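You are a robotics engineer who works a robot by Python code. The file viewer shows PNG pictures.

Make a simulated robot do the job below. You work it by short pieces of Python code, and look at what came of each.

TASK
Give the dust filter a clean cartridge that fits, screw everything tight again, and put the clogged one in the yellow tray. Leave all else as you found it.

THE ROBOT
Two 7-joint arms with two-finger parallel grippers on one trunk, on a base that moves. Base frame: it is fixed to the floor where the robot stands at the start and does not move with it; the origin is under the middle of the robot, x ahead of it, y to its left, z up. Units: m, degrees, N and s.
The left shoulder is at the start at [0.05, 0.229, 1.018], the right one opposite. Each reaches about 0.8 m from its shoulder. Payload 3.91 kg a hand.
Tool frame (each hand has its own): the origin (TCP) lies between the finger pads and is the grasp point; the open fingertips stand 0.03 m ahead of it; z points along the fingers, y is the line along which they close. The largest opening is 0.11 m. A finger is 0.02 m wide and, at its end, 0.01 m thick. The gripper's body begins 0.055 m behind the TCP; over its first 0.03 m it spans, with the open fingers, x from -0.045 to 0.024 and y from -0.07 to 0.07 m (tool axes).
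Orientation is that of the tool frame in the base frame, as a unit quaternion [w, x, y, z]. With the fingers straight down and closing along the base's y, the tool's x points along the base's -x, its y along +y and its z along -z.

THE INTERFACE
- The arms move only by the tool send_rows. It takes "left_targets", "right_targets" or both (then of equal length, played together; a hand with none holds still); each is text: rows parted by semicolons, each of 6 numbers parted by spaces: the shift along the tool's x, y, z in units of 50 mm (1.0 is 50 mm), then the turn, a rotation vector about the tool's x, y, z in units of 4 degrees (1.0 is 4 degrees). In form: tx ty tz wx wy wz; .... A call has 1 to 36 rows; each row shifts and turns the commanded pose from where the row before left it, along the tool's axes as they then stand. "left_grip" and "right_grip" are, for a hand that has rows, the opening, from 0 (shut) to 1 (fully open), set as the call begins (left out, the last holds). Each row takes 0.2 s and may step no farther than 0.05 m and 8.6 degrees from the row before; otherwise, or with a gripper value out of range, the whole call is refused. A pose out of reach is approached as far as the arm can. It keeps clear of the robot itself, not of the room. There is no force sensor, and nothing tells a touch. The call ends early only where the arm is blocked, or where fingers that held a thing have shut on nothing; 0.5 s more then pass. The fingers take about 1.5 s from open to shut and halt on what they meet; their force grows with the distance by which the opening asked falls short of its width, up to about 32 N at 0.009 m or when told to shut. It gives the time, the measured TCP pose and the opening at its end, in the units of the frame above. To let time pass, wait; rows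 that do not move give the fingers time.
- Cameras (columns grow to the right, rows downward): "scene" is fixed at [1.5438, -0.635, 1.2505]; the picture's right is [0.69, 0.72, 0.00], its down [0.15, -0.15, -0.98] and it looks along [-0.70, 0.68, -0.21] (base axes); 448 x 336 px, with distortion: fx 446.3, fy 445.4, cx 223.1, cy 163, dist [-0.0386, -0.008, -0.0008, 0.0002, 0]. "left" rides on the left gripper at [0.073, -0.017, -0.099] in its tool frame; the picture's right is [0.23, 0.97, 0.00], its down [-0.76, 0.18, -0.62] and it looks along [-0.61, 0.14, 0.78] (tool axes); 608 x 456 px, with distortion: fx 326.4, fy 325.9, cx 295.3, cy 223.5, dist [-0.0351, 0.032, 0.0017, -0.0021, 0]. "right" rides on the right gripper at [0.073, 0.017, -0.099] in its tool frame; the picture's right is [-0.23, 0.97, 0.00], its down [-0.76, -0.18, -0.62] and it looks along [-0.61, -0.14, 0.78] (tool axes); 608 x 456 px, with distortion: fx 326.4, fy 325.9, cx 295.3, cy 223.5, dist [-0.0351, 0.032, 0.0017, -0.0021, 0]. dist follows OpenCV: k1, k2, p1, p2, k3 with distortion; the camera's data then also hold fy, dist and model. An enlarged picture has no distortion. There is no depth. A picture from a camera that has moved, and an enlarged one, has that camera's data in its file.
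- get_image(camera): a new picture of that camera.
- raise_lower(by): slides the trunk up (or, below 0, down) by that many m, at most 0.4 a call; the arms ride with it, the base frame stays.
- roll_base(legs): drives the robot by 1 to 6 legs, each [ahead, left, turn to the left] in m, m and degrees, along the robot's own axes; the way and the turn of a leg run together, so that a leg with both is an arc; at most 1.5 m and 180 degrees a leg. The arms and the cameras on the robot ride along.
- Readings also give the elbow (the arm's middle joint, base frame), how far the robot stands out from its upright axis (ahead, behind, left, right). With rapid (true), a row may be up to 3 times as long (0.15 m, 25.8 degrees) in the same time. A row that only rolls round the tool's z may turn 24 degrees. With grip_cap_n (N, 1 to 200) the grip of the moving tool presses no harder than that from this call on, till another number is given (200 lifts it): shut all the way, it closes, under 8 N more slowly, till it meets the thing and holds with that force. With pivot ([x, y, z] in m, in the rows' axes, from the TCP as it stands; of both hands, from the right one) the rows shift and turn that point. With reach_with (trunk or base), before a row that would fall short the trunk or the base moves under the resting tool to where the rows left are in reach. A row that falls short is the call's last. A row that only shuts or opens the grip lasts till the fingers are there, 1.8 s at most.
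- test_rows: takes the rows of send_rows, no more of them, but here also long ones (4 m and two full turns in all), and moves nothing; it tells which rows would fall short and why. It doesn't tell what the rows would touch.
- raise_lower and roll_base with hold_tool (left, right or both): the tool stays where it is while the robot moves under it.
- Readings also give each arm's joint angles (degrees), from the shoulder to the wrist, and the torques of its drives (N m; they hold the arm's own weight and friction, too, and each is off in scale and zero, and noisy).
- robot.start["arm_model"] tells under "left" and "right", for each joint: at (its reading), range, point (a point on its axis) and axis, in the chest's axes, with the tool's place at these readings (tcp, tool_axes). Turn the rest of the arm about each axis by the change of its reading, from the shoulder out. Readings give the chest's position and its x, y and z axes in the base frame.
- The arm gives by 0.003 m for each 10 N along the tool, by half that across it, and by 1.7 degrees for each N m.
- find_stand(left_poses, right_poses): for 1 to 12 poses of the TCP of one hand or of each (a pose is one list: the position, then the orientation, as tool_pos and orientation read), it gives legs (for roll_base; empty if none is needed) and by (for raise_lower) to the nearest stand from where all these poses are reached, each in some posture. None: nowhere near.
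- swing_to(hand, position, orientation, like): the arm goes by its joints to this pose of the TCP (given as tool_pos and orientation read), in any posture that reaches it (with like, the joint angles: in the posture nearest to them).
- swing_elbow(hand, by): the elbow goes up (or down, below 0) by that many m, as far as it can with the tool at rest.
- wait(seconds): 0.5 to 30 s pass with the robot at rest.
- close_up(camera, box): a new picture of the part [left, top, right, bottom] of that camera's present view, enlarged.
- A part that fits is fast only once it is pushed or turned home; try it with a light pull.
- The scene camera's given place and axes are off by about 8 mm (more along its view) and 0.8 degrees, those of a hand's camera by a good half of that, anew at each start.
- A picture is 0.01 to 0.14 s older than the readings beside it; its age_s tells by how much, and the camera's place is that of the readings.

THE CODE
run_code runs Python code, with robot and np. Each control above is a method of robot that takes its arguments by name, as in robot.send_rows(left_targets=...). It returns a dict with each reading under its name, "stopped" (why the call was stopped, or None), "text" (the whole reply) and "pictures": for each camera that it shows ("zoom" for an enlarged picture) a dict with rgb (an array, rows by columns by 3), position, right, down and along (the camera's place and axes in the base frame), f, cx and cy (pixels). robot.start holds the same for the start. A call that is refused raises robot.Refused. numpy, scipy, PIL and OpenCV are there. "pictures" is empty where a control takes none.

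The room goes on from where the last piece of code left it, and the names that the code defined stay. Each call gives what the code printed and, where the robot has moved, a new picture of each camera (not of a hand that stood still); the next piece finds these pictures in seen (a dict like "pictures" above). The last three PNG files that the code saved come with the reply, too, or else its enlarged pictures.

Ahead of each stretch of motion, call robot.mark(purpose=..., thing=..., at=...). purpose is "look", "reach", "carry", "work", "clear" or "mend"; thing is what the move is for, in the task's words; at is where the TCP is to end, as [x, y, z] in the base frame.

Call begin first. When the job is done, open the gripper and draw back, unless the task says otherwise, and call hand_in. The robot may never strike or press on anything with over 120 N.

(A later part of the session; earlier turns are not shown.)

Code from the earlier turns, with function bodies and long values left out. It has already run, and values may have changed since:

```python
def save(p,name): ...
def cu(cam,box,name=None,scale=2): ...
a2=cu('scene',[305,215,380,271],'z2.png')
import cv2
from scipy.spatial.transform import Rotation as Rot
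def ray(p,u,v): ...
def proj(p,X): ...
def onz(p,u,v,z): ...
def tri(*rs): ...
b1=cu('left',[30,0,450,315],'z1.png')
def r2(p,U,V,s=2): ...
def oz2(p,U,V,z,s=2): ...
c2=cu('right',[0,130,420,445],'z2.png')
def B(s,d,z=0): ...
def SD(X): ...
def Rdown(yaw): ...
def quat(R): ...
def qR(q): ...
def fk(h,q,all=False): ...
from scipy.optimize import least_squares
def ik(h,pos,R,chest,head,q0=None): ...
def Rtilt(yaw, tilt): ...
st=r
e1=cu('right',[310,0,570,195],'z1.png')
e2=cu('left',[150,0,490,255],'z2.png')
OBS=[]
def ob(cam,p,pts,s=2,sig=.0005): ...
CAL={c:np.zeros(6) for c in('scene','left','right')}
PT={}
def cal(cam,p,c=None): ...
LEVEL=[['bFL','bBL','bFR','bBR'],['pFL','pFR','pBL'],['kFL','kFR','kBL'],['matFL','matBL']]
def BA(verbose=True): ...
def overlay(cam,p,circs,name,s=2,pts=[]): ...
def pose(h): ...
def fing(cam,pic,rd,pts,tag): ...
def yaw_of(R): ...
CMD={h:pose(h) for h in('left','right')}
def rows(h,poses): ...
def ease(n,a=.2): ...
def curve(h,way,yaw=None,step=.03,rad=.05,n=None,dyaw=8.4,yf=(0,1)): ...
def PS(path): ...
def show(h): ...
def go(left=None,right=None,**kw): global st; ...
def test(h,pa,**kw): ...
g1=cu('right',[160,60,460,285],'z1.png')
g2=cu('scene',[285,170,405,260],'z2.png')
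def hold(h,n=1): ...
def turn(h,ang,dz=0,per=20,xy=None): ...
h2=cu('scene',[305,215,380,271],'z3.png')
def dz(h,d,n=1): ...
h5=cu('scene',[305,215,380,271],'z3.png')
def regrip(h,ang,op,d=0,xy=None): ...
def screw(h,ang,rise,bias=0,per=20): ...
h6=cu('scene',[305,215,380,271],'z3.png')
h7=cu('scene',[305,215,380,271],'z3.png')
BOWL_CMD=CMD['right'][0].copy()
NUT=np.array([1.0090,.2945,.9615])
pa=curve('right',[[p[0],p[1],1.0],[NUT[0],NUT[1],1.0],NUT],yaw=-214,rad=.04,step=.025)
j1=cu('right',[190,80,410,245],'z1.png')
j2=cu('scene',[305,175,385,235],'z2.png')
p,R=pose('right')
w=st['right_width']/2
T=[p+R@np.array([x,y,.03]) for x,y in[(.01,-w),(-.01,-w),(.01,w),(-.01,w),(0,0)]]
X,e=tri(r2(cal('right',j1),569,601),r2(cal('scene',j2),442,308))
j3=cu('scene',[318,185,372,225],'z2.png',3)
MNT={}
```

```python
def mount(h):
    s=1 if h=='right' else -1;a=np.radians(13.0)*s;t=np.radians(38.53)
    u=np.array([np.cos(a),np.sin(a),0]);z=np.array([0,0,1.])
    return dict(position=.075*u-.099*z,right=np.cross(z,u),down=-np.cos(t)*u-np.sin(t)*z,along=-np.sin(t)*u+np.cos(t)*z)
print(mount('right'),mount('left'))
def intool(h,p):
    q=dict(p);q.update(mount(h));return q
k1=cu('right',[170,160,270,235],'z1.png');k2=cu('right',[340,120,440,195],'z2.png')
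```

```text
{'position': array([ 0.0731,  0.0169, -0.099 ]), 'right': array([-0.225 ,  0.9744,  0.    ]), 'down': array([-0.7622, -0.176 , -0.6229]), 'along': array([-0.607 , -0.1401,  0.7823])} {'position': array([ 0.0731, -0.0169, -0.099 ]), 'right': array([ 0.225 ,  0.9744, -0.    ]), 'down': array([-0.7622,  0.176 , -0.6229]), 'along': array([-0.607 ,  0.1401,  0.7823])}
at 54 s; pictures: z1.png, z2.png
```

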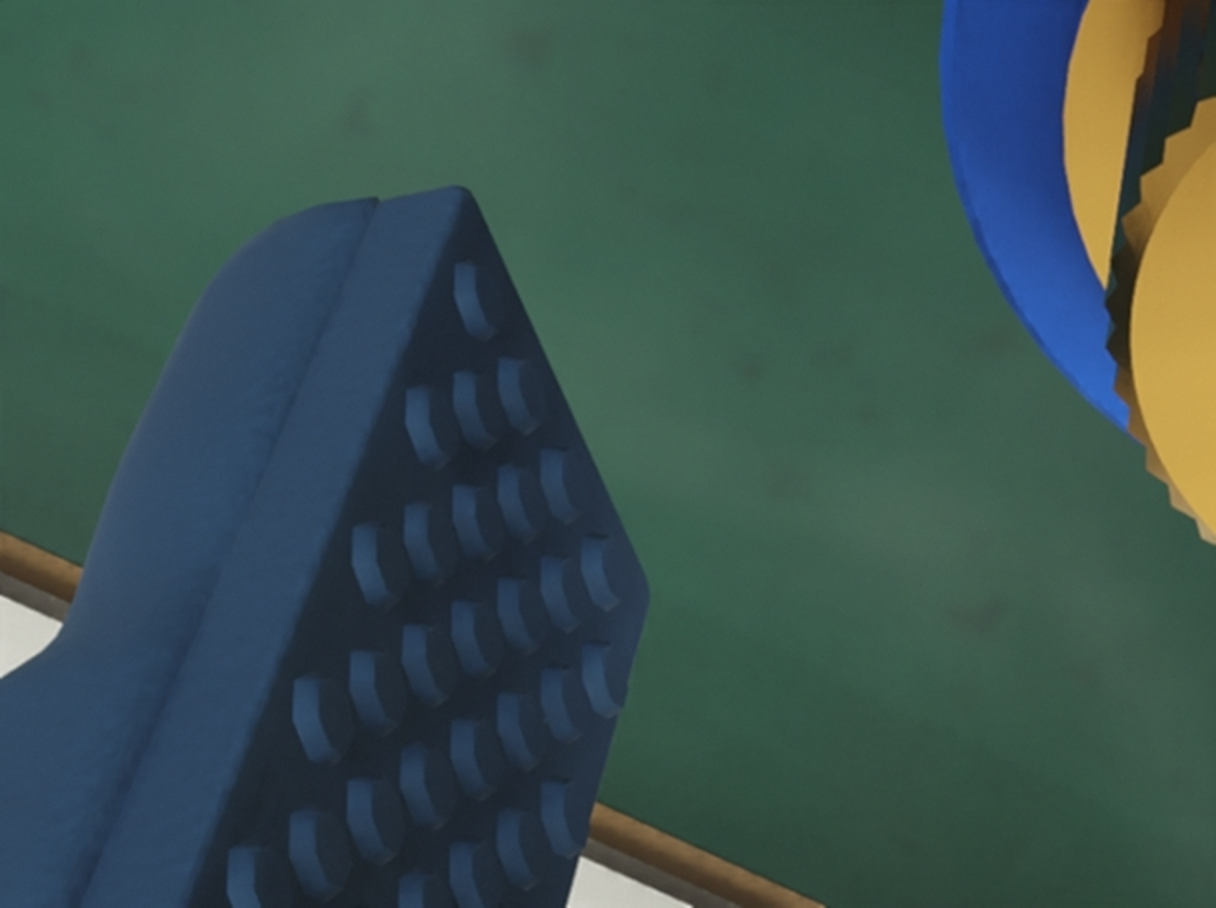

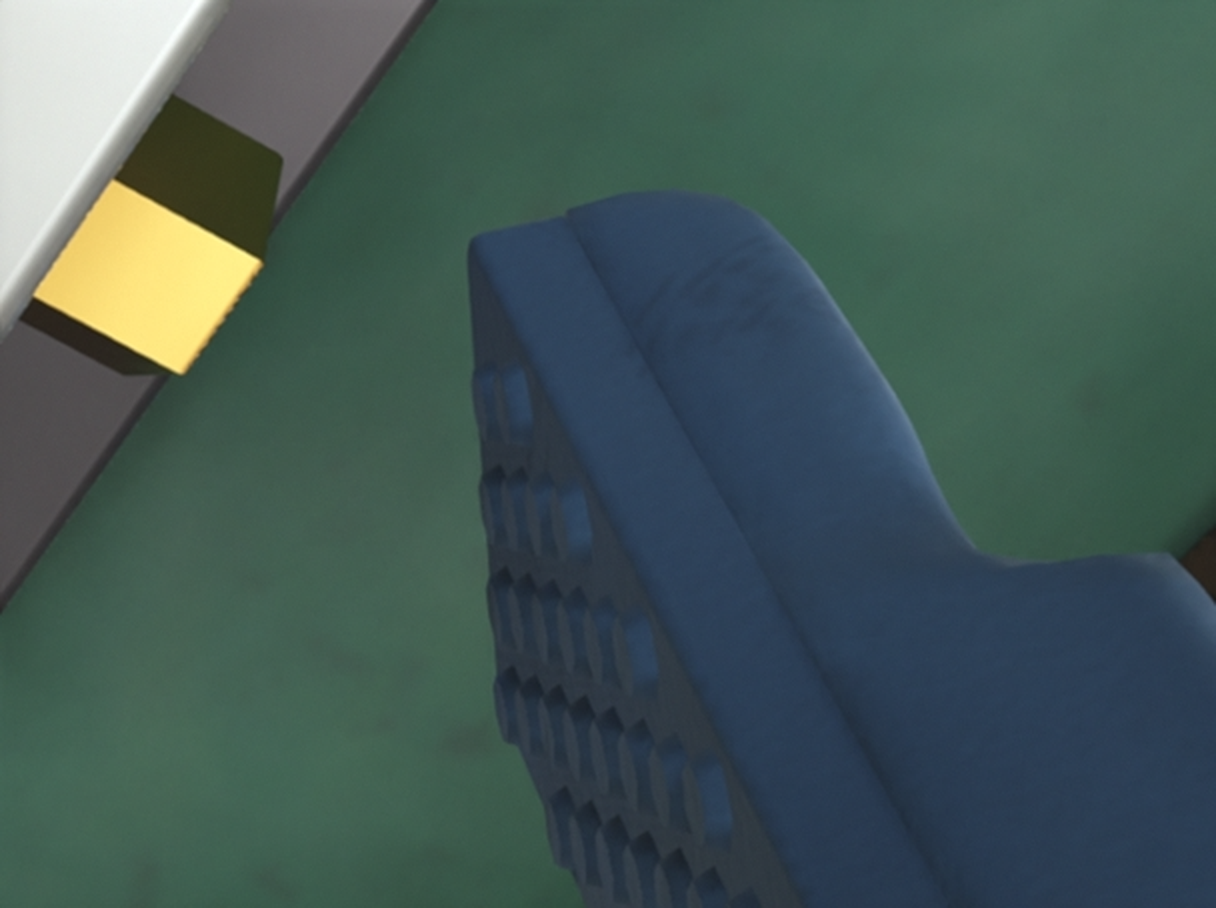

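```python
OBS=[o for o in OBS if not o[2].startswith('f_')];FIX={}
for n in list(PT):
    if n.startswith('f_'):del PT[n]
FO=[]
def fo(h,p,w,pts,s=2,sig=.0002):
    for (sx,sy),(U,V) in pts.items():FO.append((h,intool(h,p),w/2,sx,sy,(U+.5)/s-.5,(V+.5)/s-.5,sig))
fo('right',k1,.0743,{(1,-1):(465,186),(-1,-1):(651,590)});fo('right',k2,.0743,{(1,1):(470,236)})
fo('right',e1,.1098,{(1,1):(521,608)});fo('right',c2,.1098,{(1,-1):(494,154),(-1,-1):(545,247)},sig=.0003)
fo('right',g1,.088,{(1,1):(947,313),(1,-1):(142,481),(-1,-1):(206,611)})
fo('left',e2,.11,{(1,1):(961,628),(-1,1):(900,742),(1,-1):(90,431)});fo('left',b1,.11,{(1,-1):(416,348),(1,1):(1122,508),(-1,1):(1072,601)})
ob('right',j1,dict(nut=(569,601)),sig=.0002);ob('right',j1,dict(kFL=(1000,95),pFL=(1145,32)),sig=.0007)
# scene sees the right fingertips at the view j1
SF=[('right',j1,j3,.0743/2,sx,sy,(U+.5)/3-.5,(V+.5)/3-.5) for (sx,sy),(U,V) in {(1,-1):(1054,576),(-1,-1):(960,519),(1,1):(314,614)}.items()]
SF+=[('right',g1,g2,.088/2,sx,sy,(U+.5)/2-.5,(V+.5)/2-.5) for (sx,sy),(U,V) in {(1,-1):(572,373),(-1,-1):(545,358),(1,1):(318,388)}.items()]
ob('scene',j3,dict(nut=(663,444)),s=3,sig=.0002)
def vkey(c,p):return (c,)+tuple(np.round(p['position'],4))
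VIEW={};PAD=np.array([.0007,.0097,.03])
def BA():
    global PAD
    names=sorted({o[2] for o in OBS});views=sorted({vkey(o[0],o[1]) for o in OBS if o[0]!='scene'})
    for n in names:
        if n not in PT:PT[n]=tri(*[ray(cal(o[0],o[1]),o[3],o[4]) for o in OBS if o[2]==n])[0]
    cams=list(CAL);nv=len(views)
    def prep(p,u,v):
        A=np.stack([p['right'],p['down'],p['along']],1);o,d=ray(p,u,v);return A,o,np.linalg.solve(A,d)
    def toolpose(h,p):
        m=mount(h);A=np.stack([p['right'],p['down'],p['along']],1);M=np.stack([m['right'],m['down'],m['along']],1);R=A@M.T;return p['position']-R@m['position'],R
    pre=[(cams.index(c),)+(prep(p,u,v) if c=='scene' else prep(intool(c,p),u,v))+(names.index(n),sg,-1 if c=='scene' else views.index(vkey(c,p))) for c,p,n,u,v,sg in OBS]
    TP={vkey(o[0],o[1]):toolpose(o[0],o[1]) for o in OBS if o[0]!='scene'}
    pf=[(cams.index(h),)+prep(p,u,v)+(w,sx,sy,sg) for h,p,w,sx,sy,u,v,sg in FO]
    ps=[(views.index(vkey(h,hp)),)+prep(p,u,v)+(w,sx,sy) for h,hp,p,w,sx,sy,u,v in SF]
    def unp(x):
        V=x[21:21+6*nv].reshape(-1,6)
        return x[:18].reshape(3,6),x[18:21],V,x[21+6*nv:].reshape(-1,3),[(TP[k][0]+v[:3],Rot.from_rotvec(v[3:]).as_matrix()@TP[k][1]) for k,v in zip(views,V)]
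    def f(x):
        c,pad,V,X,T=unp(x);res=[];Rs=[Rot.from_rotvec(k[3:]).as_matrix() for k in c]
        def rr(ci,A,o,dc,Y,sg):res.extend(np.cross(Y-o-A@c[ci,:3],A@Rs[ci]@dc)/sg)
        for ci,A,o,dc,ni,sg,vi in pre:rr(ci,A,o,dc,X[ni] if vi<0 else T[vi][1].T@(X[ni]-T[vi][0]),sg)
        for ci,A,o,dc,w,sx,sy,sg in pf:rr(ci,A,o,dc,np.array([sx*pad[1],sy*(w+pad[0]),pad[2]]),sg)
        for vi,A,o,dc,w,sx,sy in ps:rr(0,A,o,dc,T[vi][0]+T[vi][1]@np.array([sx*pad[1],sy*(w+pad[0]),pad[2]]),.0003)
        res.extend(c[0]/np.r_[.005,.005,.008,[.008]*3])
        for i in(1,2):res.extend(c[i]/np.r_[.003,.003,.004,[.005]*3])
        res.extend((pad-[.0007,.0097,.03])/[.0003,.0003,.0002]);res.extend((V/np.r_[[.0007]*3,[.002]*3]).ravel())
        for L in LEVEL:
            z=np.array([X[names.index(n),2] for n in L]);res.extend((z-z.mean())/.0003)
        return np.array(res)
    s=least_squares(f,np.r_[np.concatenate([CAL[c] for c in cams]),PAD,np.zeros(6*nv),np.concatenate([PT[n] for n in names])],x_scale=.001,max_nfev=8)
    c,PAD,V,X,T=unp(s.x)
    for i,k in enumerate(cams):CAL[k]=c[i]
    for i,n in enumerate(names):PT[n]=X[i]
    for k,t in zip(views,T):VIEW[k]=t
    print('cost',s.cost,len(s.fun),CAL,PAD,'\n',(V*1000).round(1))
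BA()
for n in('nut','tall','kFL','matFL','bFR'):print(n,PT[n])
for v in(g1,j1):
    p,R=VIEW[vkey('right',v)];print('tool',p,'nut in tool',R.T@(PT['nut']-p)*1000,'world',(PT['nut']-p)*1000)
```

```text
cost 28.21128637819574 279 {'scene': array([ 0.0058,  0.0002, -0.0026,  0.0106, -0.0014, -0.0077]), 'left': array([-0.0009,  0.0039, -0.0011, -0.0005, -0.0032, -0.0101]), 'right': array([-0.0014, -0.0006,  0.0003, -0.0024,  0.0088,  0.0028])} [0.001  0.0095 0.03  ] 
 [[-0.2 -0.3 -0.2 -0.4  0.3  0.1]
 [ 0.3  0.3 -0.1  0.7  0.  -1.7]
 [ 0.1 -0.   0.  -0.1 -0.2 -0.1]
 [-0.4  0.3 -0.   1.1  1.1  1.6]
 [ 0.3 -0.6 -0.3 -0.2 -0.3  0.4]
 [-0.2  0.2  0.5 -1.3  0.  -1.3]]
nut [1.0092 0.2935 0.9436]
tall [0.7834 0.198  0.8947]
kFL [0.9809 0.2528 0.8531]
matFL [0.908  0.1218 0.8204]
bFR [0.9041 0.1342 0.8338]
tool [1.0085 0.294  0.9282] nut in tool [  0.8935   0.04   -15.4109] world [ 0.7526 -0.4591 15.4116]
tool [1.0073 0.294  0.9608] nut in tool [ 1.7964 -0.5899 17.1983] world [  1.9243  -0.4959 -17.1876]
at 54 s; pictures: none, as the robot has not moved
```

```python
NUT=CMD['right'][0]+[.0019,-.0005,.0002]
robot.mark(purpose='reach',thing='cartridge nut',at=NUT.tolist())
go(right=[(NUT,-214)]*2,right_grip=0)
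NB=[230,110,360,230]
l0=cu('right',NB,'z1.png',1);ls0=cu('scene',[318,185,372,225])
robot.mark(purpose='work',thing='cartridge nut',at=(NUT+[0,0,.002]).tolist())
if .022<st['right_width']<.029:
    pa=[(NUT,-208),(NUT+[0,0,.0001],-200)]
    pa+=[(NUT+[0,0,.0001+.003*k/15],-200+303*k/15) for k in range(1,16)]
    go(right=pa)
l1=cu('right',NB,'z2.png',1)
ls1=cu('scene',[318,185,372,225],'z3.png',3)
```

```text
right t 54.5 pos [1.0115 0.292  0.9615] err mm [ 0.6 -2.  -0.2] yaw -214 rot err [ 0.04 -0.25  0.28] w 0.0264 
   q [103.1, 4.6, -127.6, 55.1, -56.9, 69.8, 155.1] tq [17.3, 1.43, 4.35, -4.32, 0.15, 0.14, 0.22] stopped None
{"right joints allow a turn about the tool's z of": [20.0, -330.0]}
right t 58.4 pos [1.0105 0.2923 0.9621] err mm [-0.4 -1.7 -2.7] yaw 103.0 rot err [0.14 0.18 0.24] w 0.026 
   q [93.5, 9.8, -105.0, 55.6, -78.8, 80.0, -157.5] tq [19.02, 2.46, 5.29, -3.05, -0.45, 0.44, 0.06] stopped None
{"right joints allow a turn about the tool's z of": [340.0, -10.0]}
at 58 s; pictures: scene, right, z1.png, z2.png, z3.png
```

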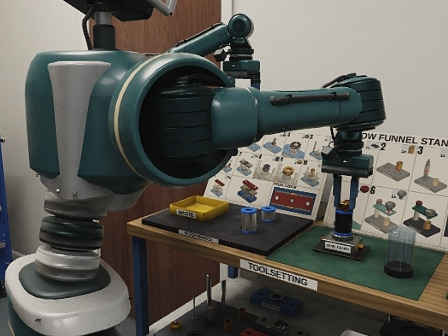

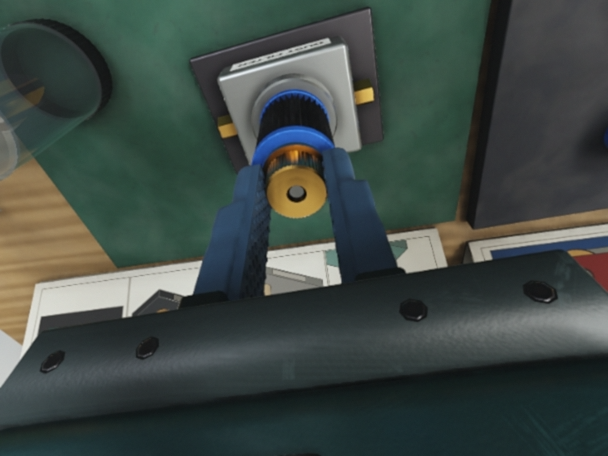

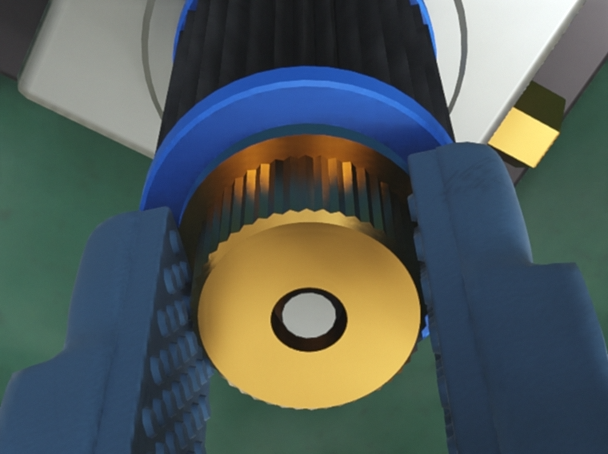

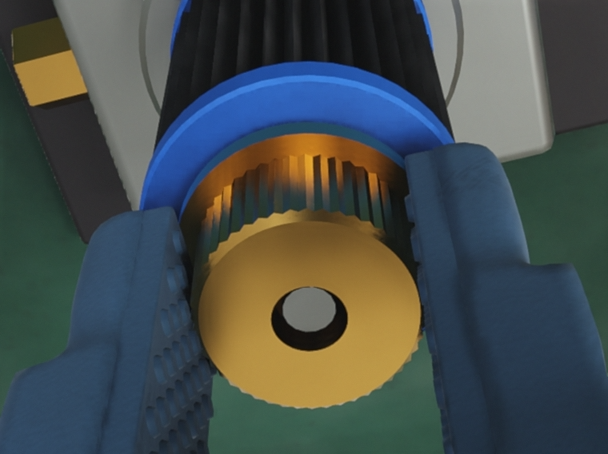

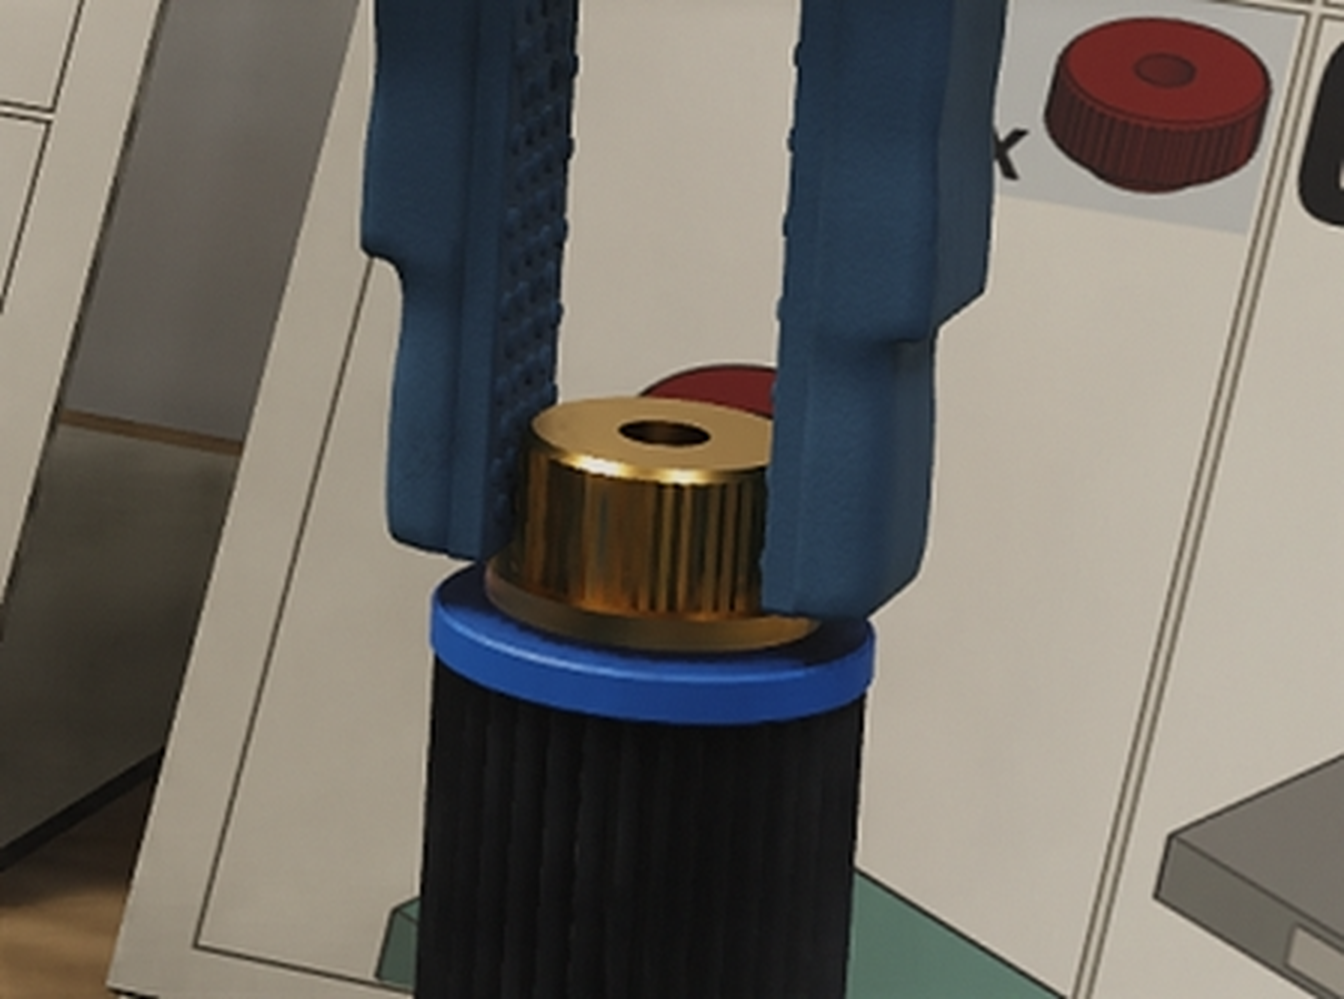

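```python
from scipy import ndimage as ndi
NS=[318,185,372,225]
def hole(z):
    im=z['rgb'].astype(float);g=im.mean(2)
    sub=ndi.uniform_filter(g,(3,15))[60:156,221];ring=(im[60:156,196,0]-im[60:156,196,2])
    sc=np.where(ring>50,sub,999);v=int(np.argmin(sc))+60
    w=np.clip(np.median(g[v-8:v+9,198:246])-g[v-8:v+9,198:246]-25,0,30);vv,uu=np.mgrid[v-8:v+9,198:246]
    return (w*uu).sum()/w.sum(),(w*vv).sum()/w.sum()
def nutrise(z):return round((147.7-hole(z)[1])*.2975,2)
print(hole(ls0),hole(ls1),nutrise(ls1))
robot.mark(purpose='work',thing='cartridge nut',at=(NUT+[0,0,.004]).tolist())
def nutstroke():
    regrip('right',-317,.40,-.002)
    go(right=hold('right'),right_grip=0)
    go(right=screw('right',317,.0011,.002,per=22.5))
    z=cu('scene',NS,'z3.png',3);print('rise',nutrise(z));return z
ls2=nutstroke()
```

```text
(np.float64(222.40926241029814), np.float64(146.16031663830736)) (np.float64(221.08162141322904), np.float64(143.98017293605773)) 1.11
right t 62.3 pos [1.0102 0.2924 0.9626] err mm [-0.7 -1.6 -0.2] yaw -214.0 rot err [ 0.19 -0.18  0.17] w 0.0439 
   q [103.1, 4.9, -127.1, 55.4, -57.4, 70.0, 155.5] tq [16.5, 0.84, 4.66, -4.76, 0.17, 0.1, 0.08] stopped None
{"right joints allow a turn about the tool's z of": [20.0, -330.0]}
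right t 63.0 pos [1.0101 0.2925 0.9629] err mm [-0.8 -1.5  0.1] yaw -214.0 rot err [ 0.11 -0.03  0.17] w 0.0256 
   q [103.1, 4.8, -127.0, 55.2, -57.4, 70.1, 155.4] tq [16.55, 1.27, 4.55, -4.17, 0.11, 0.0, 0.16] stopped None
{"right joints allow a turn about the tool's z of": [20.0, -330.0]}
right t 66.5 pos [1.0115 0.2925 0.9641] err mm [ 0.6 -1.5 -1.8] yaw 103.0 rot err [0.21 0.27 0.24] w 0.0256 
   q [94.0, 9.8, -105.4, 55.8, -78.3, 79.9, -157.6] tq [19.55, 2.01, 5.63, -4.1, -0.64, 0.26, 0.06] stopped None
{"right joints allow a turn about the tool's z of": [340.0, -10.0]}
rise 2.25
at 66 s; pictures: scene, z3.png
```

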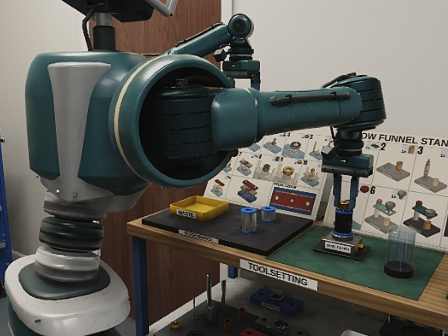

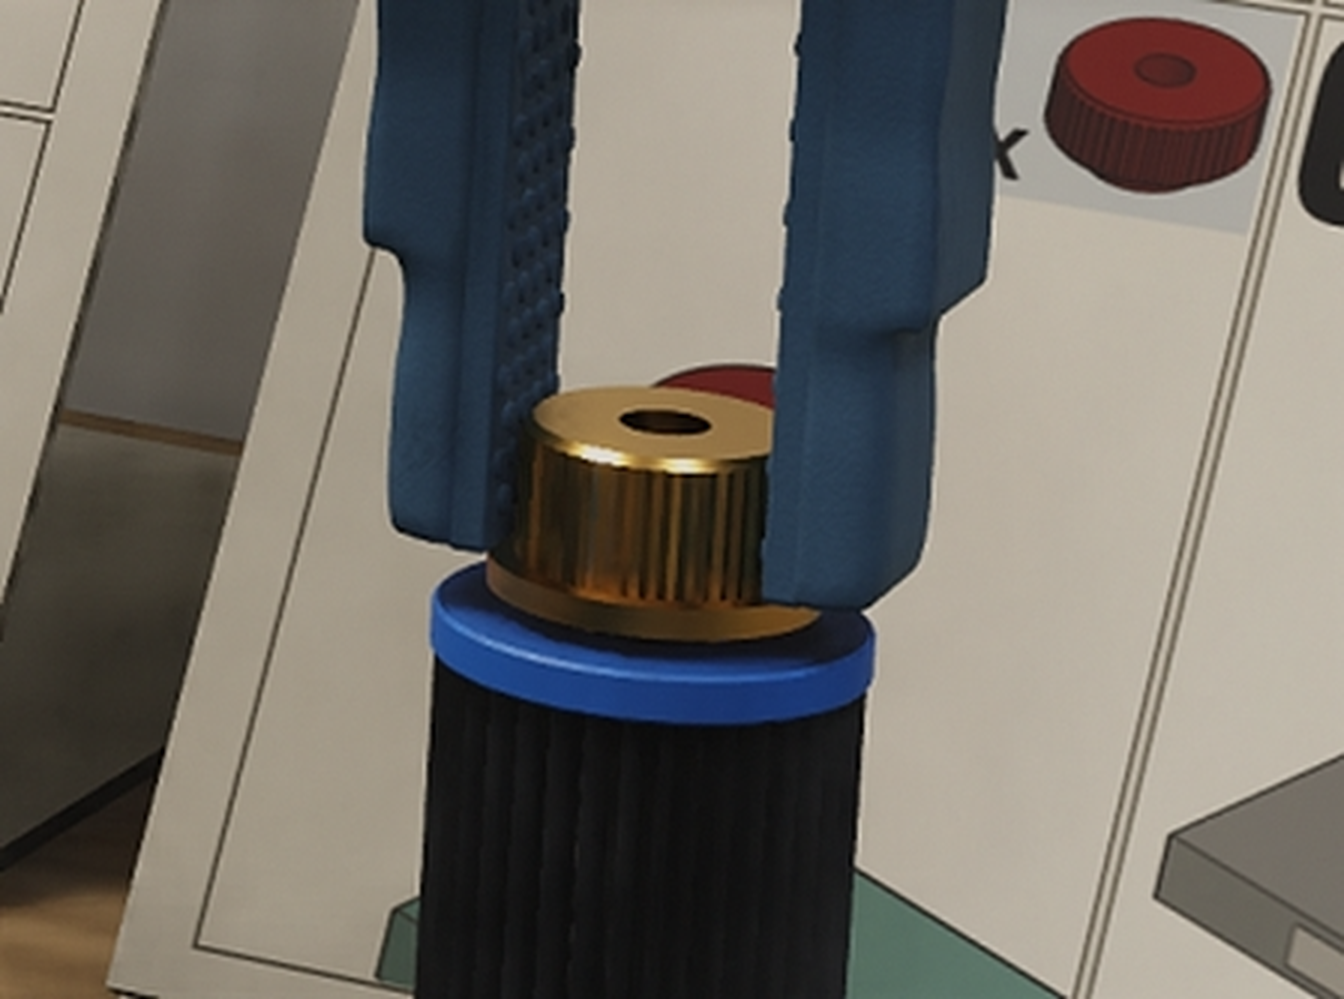

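```python
robot.mark(purpose='work',thing='cartridge nut',at=(NUT+[0,0,.005]).tolist())
ls3=nutstroke()
l3=cu('right',NB,'z2.png',1)
```

```text
right t 70.2 pos [1.0126 0.2932 0.964 ] err mm [ 1.7 -0.8  0.1] yaw -214.0 rot err [ 0.11 -0.03  0.03] w 0.0438 
   q [102.9, 5.1, -126.4, 55.1, -57.8, 70.5, 155.3] tq [17.14, 0.79, 4.3, -4.43, 0.14, 0.04, 0.15] stopped None
{"right joints allow a turn about the tool's z of": [20.0, -330.0]}
right t 71.0 pos [1.0118 0.292  0.9627] err mm [ 0.9 -2.  -1.2] yaw -214.0 rot err [ 0.11 -0.03  0.03] w 0.0256 
   q [102.9, 5.2, -126.4, 55.3, -57.8, 70.4, 155.5] tq [17.0, 1.47, 4.28, -4.05, 0.08, -0.07, 0.22] stopped None
{"right joints allow a turn about the tool's z of": [20.0, -330.0]}
right t 74.7 pos [1.0117 0.2915 0.9655] err mm [ 0.8 -2.5 -1.5] yaw 103.0 rot err [-0.39 -0.13  0.49] w 0.0255 
   q [92.8, 9.8, -103.5, 55.4, -80.2, 81.2, -157.7] tq [19.96, 0.69, 6.73, -3.98, -0.57, -1.01, 0.08] stopped None
{"right joints allow a turn about the tool's z of": [340.0, -10.0]}
rise 3.54
at 75 s; pictures: scene, z3.png, z2.png
```

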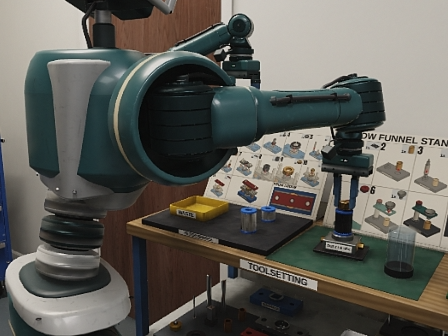

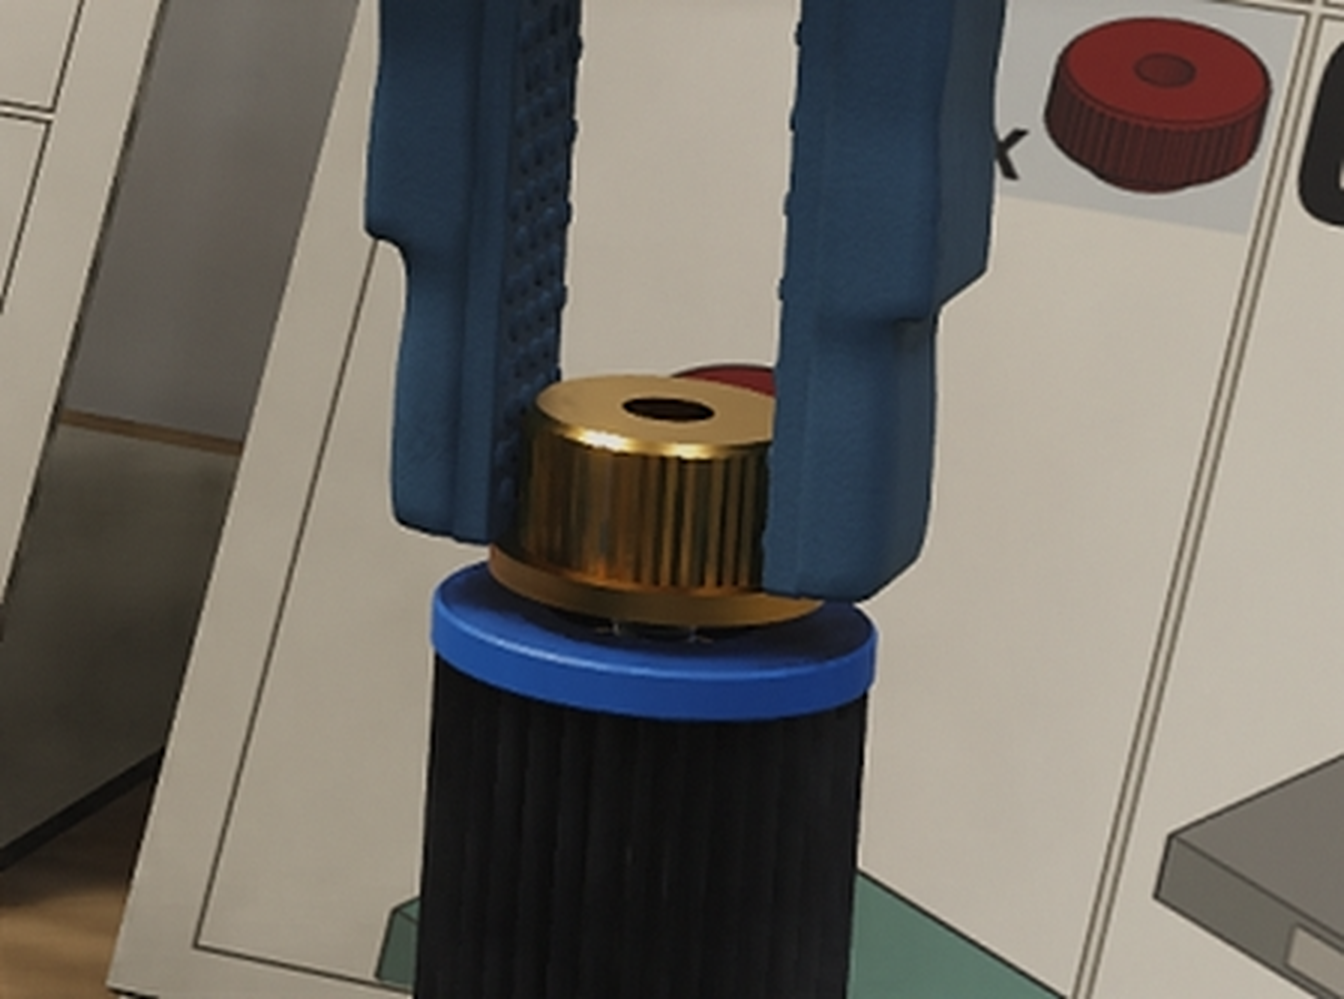

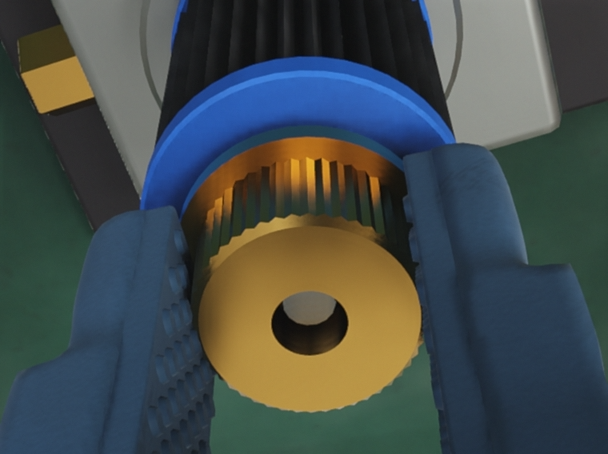

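```python
m1=cu('scene',[305,215,380,271],'z1.png')
def shift(A,B,box):
    x0,y0,x1,y1=box;a=A['rgb'][y0:y1,x0:x1].mean(2).astype(np.float32);b=B['rgb'][y0:y1,x0:x1].mean(2).astype(np.float32)
    W=np.eye(2,3,dtype=np.float32);cc,W=cv2.findTransformECC(a,b,W,cv2.MOTION_TRANSLATION,(3,100,1e-6),None,3);return W[:,2].round(2)
for z in(h2,h5,h6,h7,m1):print('label',shift(a2,z,(115,150,280,230)),'port',shift(a2,z,(305,160,360,215)),'left',shift(a2,z,(35,170,100,225)),'poster',shift(a2,z,(320,20,440,130)))
```

```text
label [0.01 0.05] port [ 0.08 -0.05] left [0.02 0.  ] poster [0.04 0.02]
label [0.02 0.03] port [-0.01 -0.04] left [0.05 0.  ] poster [0.92 0.33]
label [ 0.03 -0.  ] port [-0.03 -0.03] left [0.03 0.02] poster [0.77 0.31]
label [0.02 0.  ] port [ 0.   -0.03] left [0.05 0.02] poster [0.56 0.24]
label [5.09 0.93] port [ 2.3  -1.16] left [2.41 3.52] poster [0.01 0.01]
at 75 s; pictures: z1.png
```

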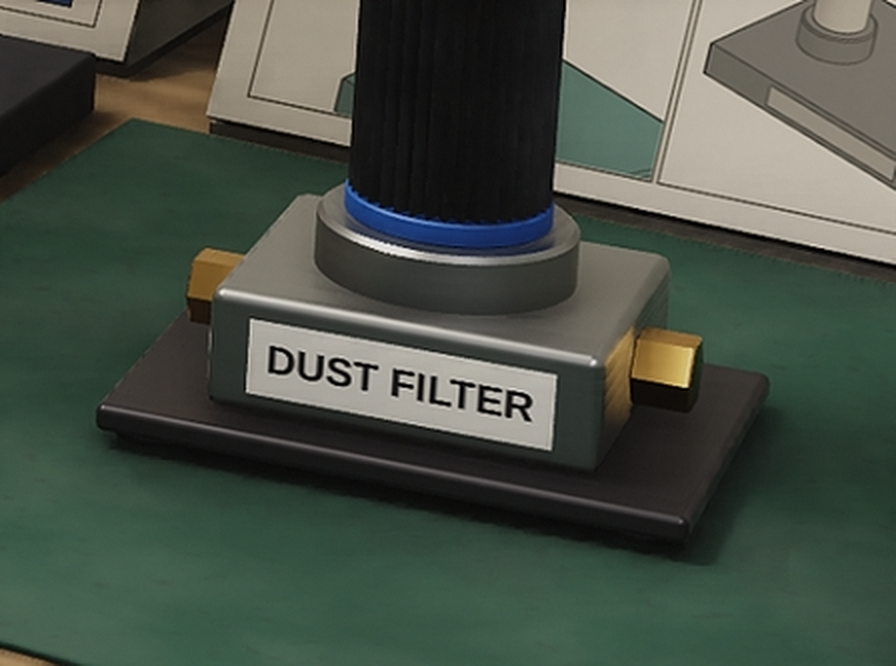

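```python
def tz(h,p,u,v,z):return onz(cal(h,intool(h,p)),u,v,z)*1000
print(tz('right',j1,284,300,.0172),tz('right',l0,309.5,319.5,.0172),tz('right',l0,309.5,319.5,.0165),tz('right',l3,309.5,323,.0160))
# nut top's distance from its apparent width
for p,ul,ur,v in[(j1,396/2,741/2,300),(l3,196,423,318)]:
    print(np.linalg.norm(tz('right',p,ul,v,.018)-tz('right',p,ur,v,.018)))
print(tz('right',j1,513/2,300,.0172)-tz('right',j1,625/2,300,.0172))
for z in(ls0,ls1,ls2,ls3):print(shift(j3,z,(135,215,300,260)))
```

```text
[ 1.826  -0.6416 17.2   ] [-1.2975  0.15   17.2   ] [-0.8433  0.2435 16.5   ] [-0.9746  0.2079 16.    ]
26.65374671422614
25.728459364735595
[ 1.9519 -8.3687  0.    ]
[0.03 0.3 ]
[0.05 0.45]
[0.1  0.46]
[ 0.68 -0.79]
at 75 s; pictures: none, as the robot has not moved
```

```python
def holeR(p,guess=(309,320),r=60):
    # centre of the nut's bore (outer rim of the dark ring) in a hand picture
    im=p['rgb'].astype(float);u0,v0=guess;sub=im[v0-r:v0+r,u0-r:u0+r]
    y=sub[...,0]-sub[...,2];m=y<np.median(np.r_[y[0],y[-1],y[:,0],y[:,-1]])*.55
    m=ndi.binary_fill_holes(ndi.binary_closing(m,iterations=2));lab,n=ndi.label(m);k=np.argmax(ndi.sum(m,lab,range(1,n+1)))+1
    c=cv2.findContours((lab==k).astype(np.uint8),cv2.RETR_EXTERNAL,cv2.CHAIN_APPROX_NONE)[0][0]
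    (u,v),ax,_=cv2.fitEllipse(cv2.convexHull(c));return u+u0-r,v+v0-r,ax
print(holeR(l0),holeR(l3))
NXY=CMD['right'][0][:2]+[-.0013,.0010]
robot.mark(purpose='work',thing='cartridge nut',at=[NXY[0],NXY[1],.967])
regrip('right',-317,.40,-.0018,xy=NXY)
l4=cu('right',NB,'z1.png',1);ls4=cu('scene',NS,'z2.png',3)
u,v,ax=holeR(l4);print(u,v,ax,tz('right',l4,u,v,.0175))
```

```text
(308.5989112854004, 319.1120796203613, (63.693336486816406, 75.98751831054688)) (309.2594757080078, 322.3899154663086, (63.30223083496094, 76.43836975097656))
right t 78.5 pos [1.0107 0.2945 0.9653] err mm [ 1.1 -0.5  0.1] yaw -214.0 rot err [ 0.33 -0.1  -0.19] w 0.0435 
   q [103.2, 4.8, -126.9, 55.1, -57.2, 70.1, 155.6] tq [16.39, 1.28, 4.27, -4.57, 0.22, 0.11, 0.15] stopped None
{"right joints allow a turn about the tool's z of": [20.0, -330.0]}
316.56800842285156 279.3167724609375 (65.021240234375, 77.78821563720703) [ 3.4945  2.0292 17.5   ]
at 78 s; pictures: scene, right, z1.png, z2.png
```

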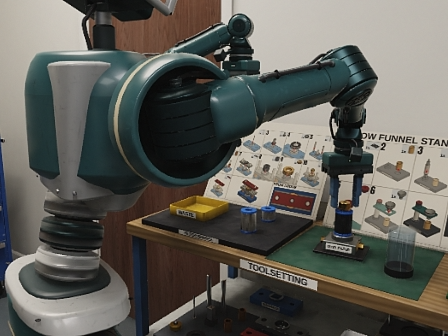

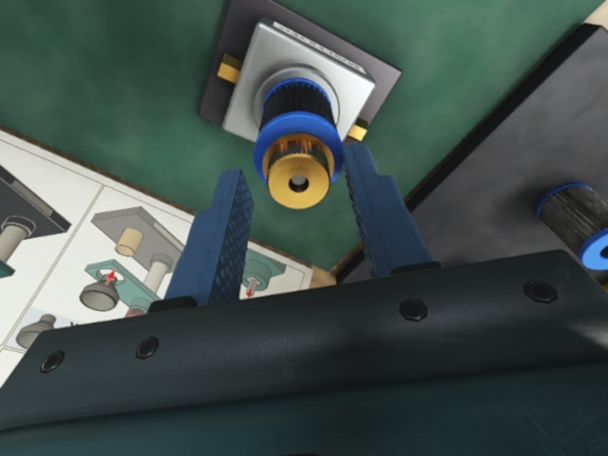

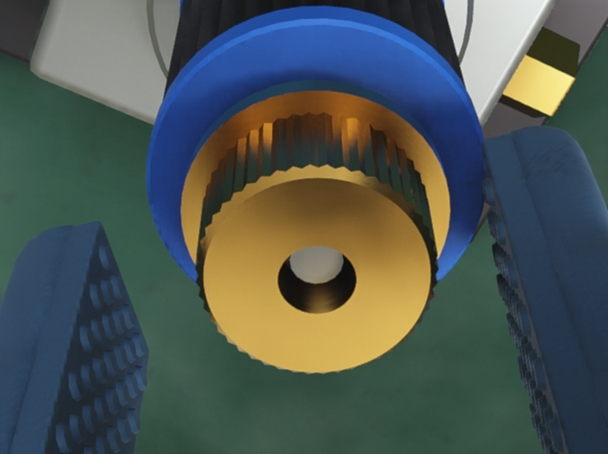

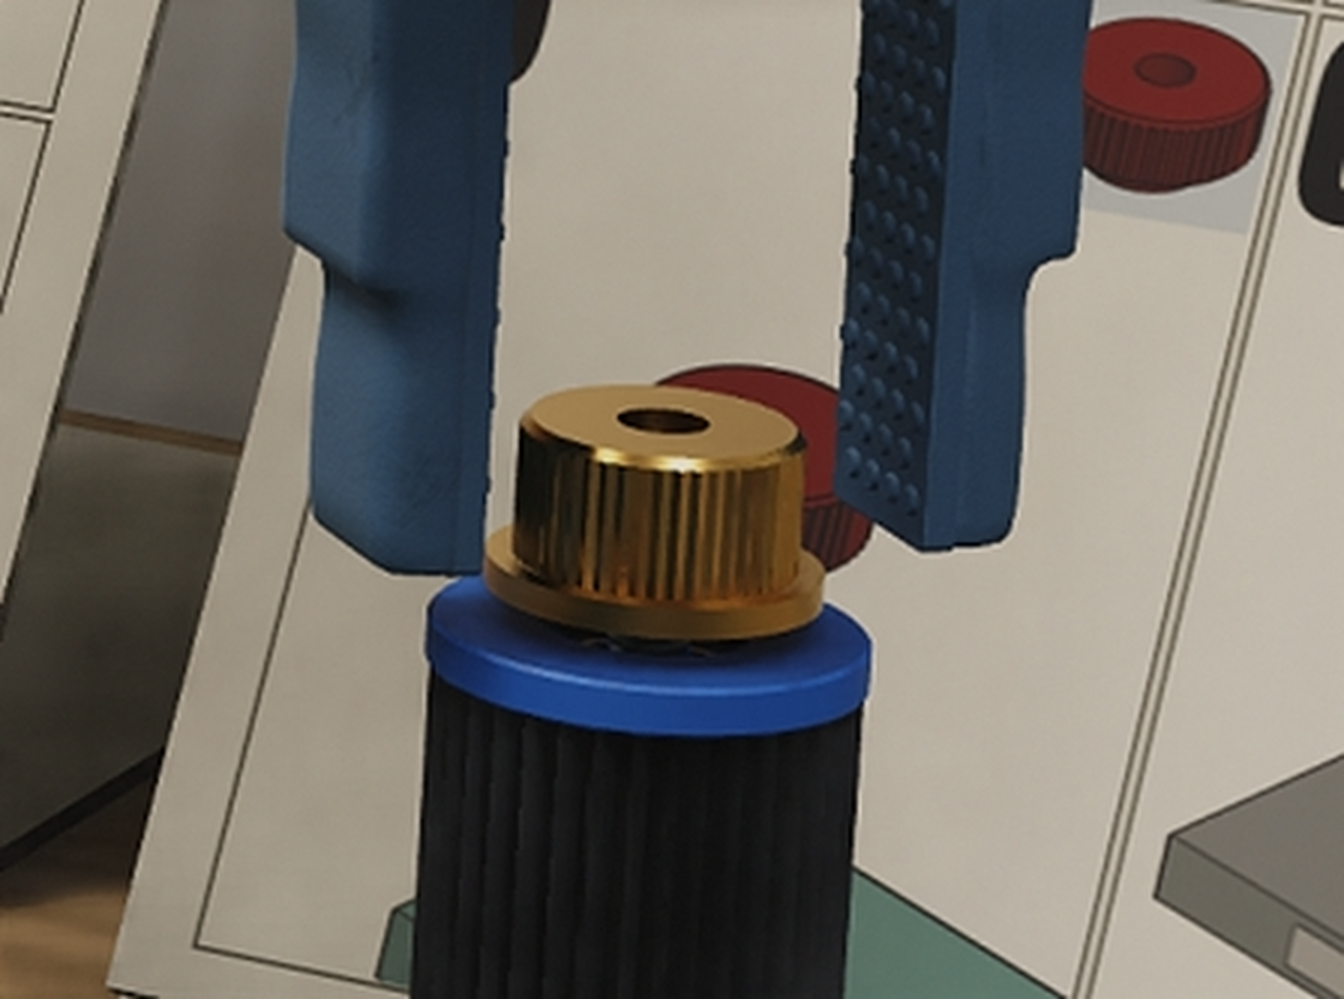

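```python
NXY=np.array([1.0113,.2915])
robot.mark(purpose='reach',thing='cartridge nut',at=[NXY[0],NXY[1],.965])
go(right=[(np.r_[NXY,CMD['right'][0][2]],-214)]*3)
def nutlook(z=.0175,guess=(309,305)):
    l=cu('right',NB,'z1.png',1);s=cu('scene',NS,'z2.png',3)
    u,v,ax=holeR(l,guess);o=tz('right',l,u,v,z);print('hole',round(u,1),round(v,1),np.round(ax,1),'tool',o,'world',CMD['right'][1]@o);return l,s
l5,ls5=nutlook()
```

```text
right t 79.1 pos [1.0127 0.2915 0.9643] err mm [ 1.4  0.  -0.9] yaw -214 rot err [ 0.33 -0.1   0.06] w 0.0435 
   q [103.6, 5.5, -127.0, 56.5, -57.4, 69.7, 155.8] tq [16.86, 1.6, 4.36, -3.96, 0.09, -0.01, 0.1] stopped None
{"right joints allow a turn about the tool's z of": [20.0, -330.0]}
hole 313.1 307.2 [64.6 76.6] tool [ 0.0243  0.8596 17.5   ] world [ -0.4606  -0.7262 -17.5   ]
at 79 s; pictures: scene, z1.png, z2.png
```

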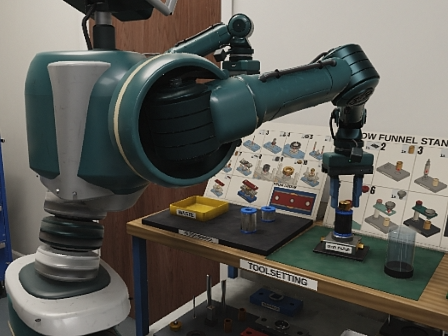

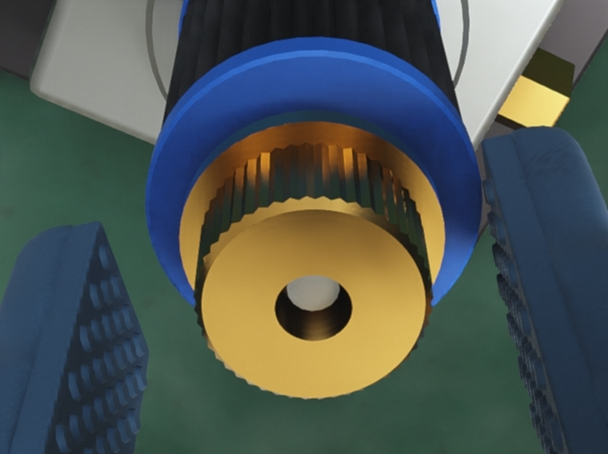

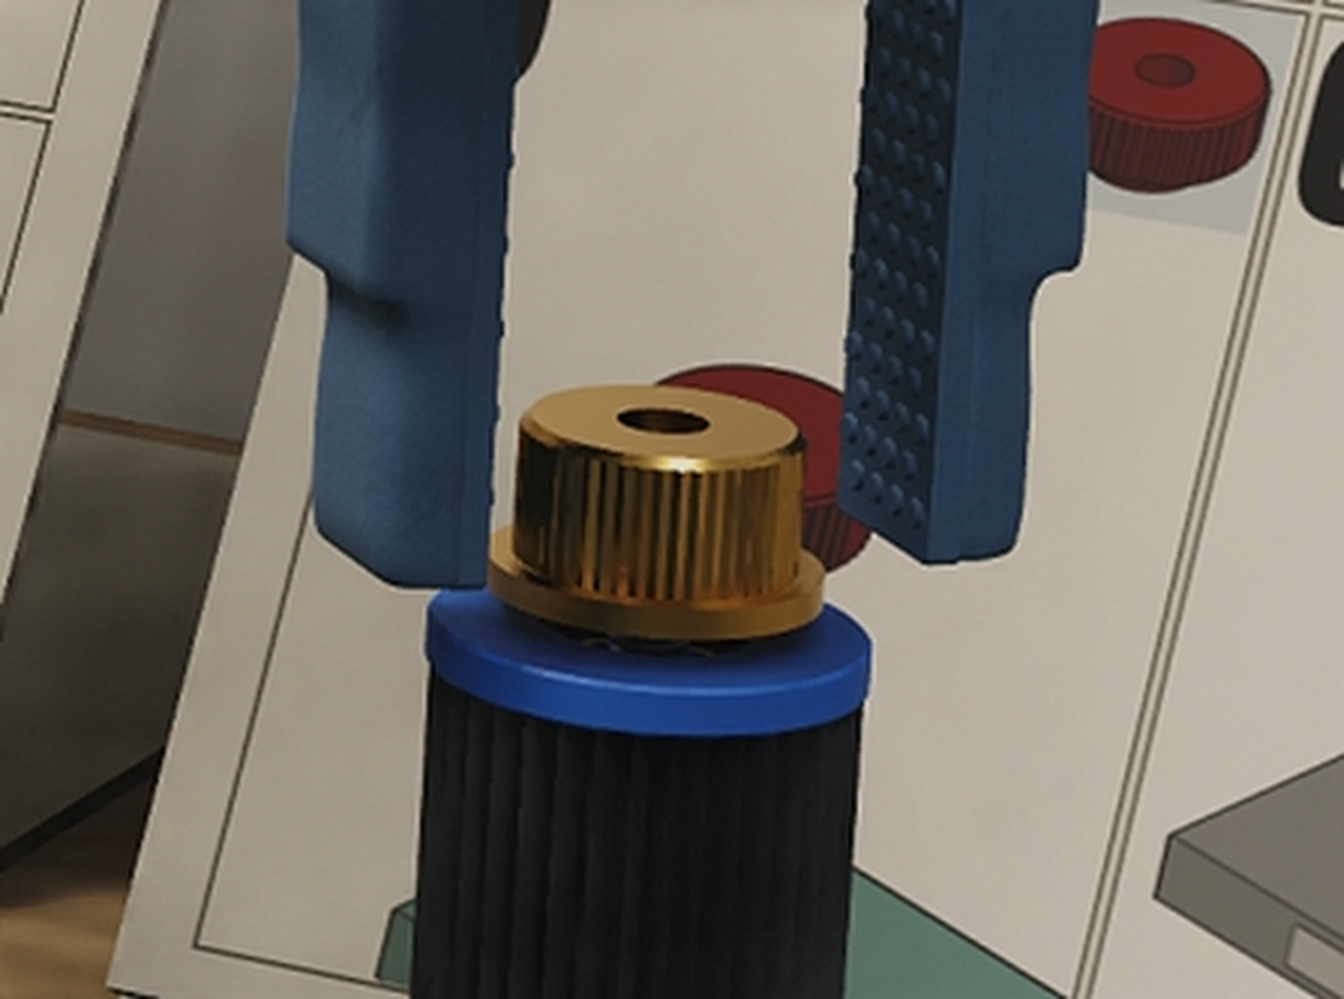

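```python
NXY=NXY+[-.0003,-.0005]
robot.mark(purpose='work',thing='cartridge nut',at=[NXY[0],NXY[1],.967])
m2=cu('scene',[305,215,380,271])
go(right=[(np.r_[NXY,CMD['right'][0][2]],-214)]*4,right_grip=0)
go(right=screw('right',317,.0011,.001,per=22.5))
l6,ls6=nutlook();print(nutrise(ls6)-nutrise(ls5))
def basemove(ref):
    z=cu('scene',[305,215,380,271]);print('label',shift(ref,z,(115,150,280,230)),'port',shift(ref,z,(305,160,360,215)),'left',shift(ref,z,(35,170,100,225)));return z
m3=basemove(m2)
```

```text
right t 80.5 pos [1.012  0.2892 0.9662] err mm [ 1.  -1.8  1. ] yaw -214 rot err [0.25 0.04 0.06] w 0.0252 
   q [103.8, 5.5, -127.0, 56.7, -57.4, 69.8, 156.0] tq [16.73, 0.72, 4.72, -4.3, 0.18, -0.04, 0.14] stopped None
{"right joints allow a turn about the tool's z of": [20.0, -330.0]}
right t 84.1 pos [1.0118 0.2908 0.968 ] err mm [ 0.8 -0.2  0.7] yaw 103.0 rot err [ 0.29 -0.37  0.4 ] w 0.0245 
   q [93.9, 10.0, -104.3, 56.4, -79.6, 80.9, -157.1] tq [16.13, -0.22, 5.48, -1.59, 0.7, 0.26, 0.16] stopped None
{"right joints allow a turn about the tool's z of": [340.0, -10.0]}
hole 304.2 296.8 [64.  76.7] tool [ 1.5962  0.1934 17.5   ] world [  0.1706  -1.5988 -17.5   ]
1.4499999999999997
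label [ 0.01 -0.01] port [-0.01  0.02] left [0.04 0.02]
at 84 s; pictures: scene, right, z1.png, z2.png
```

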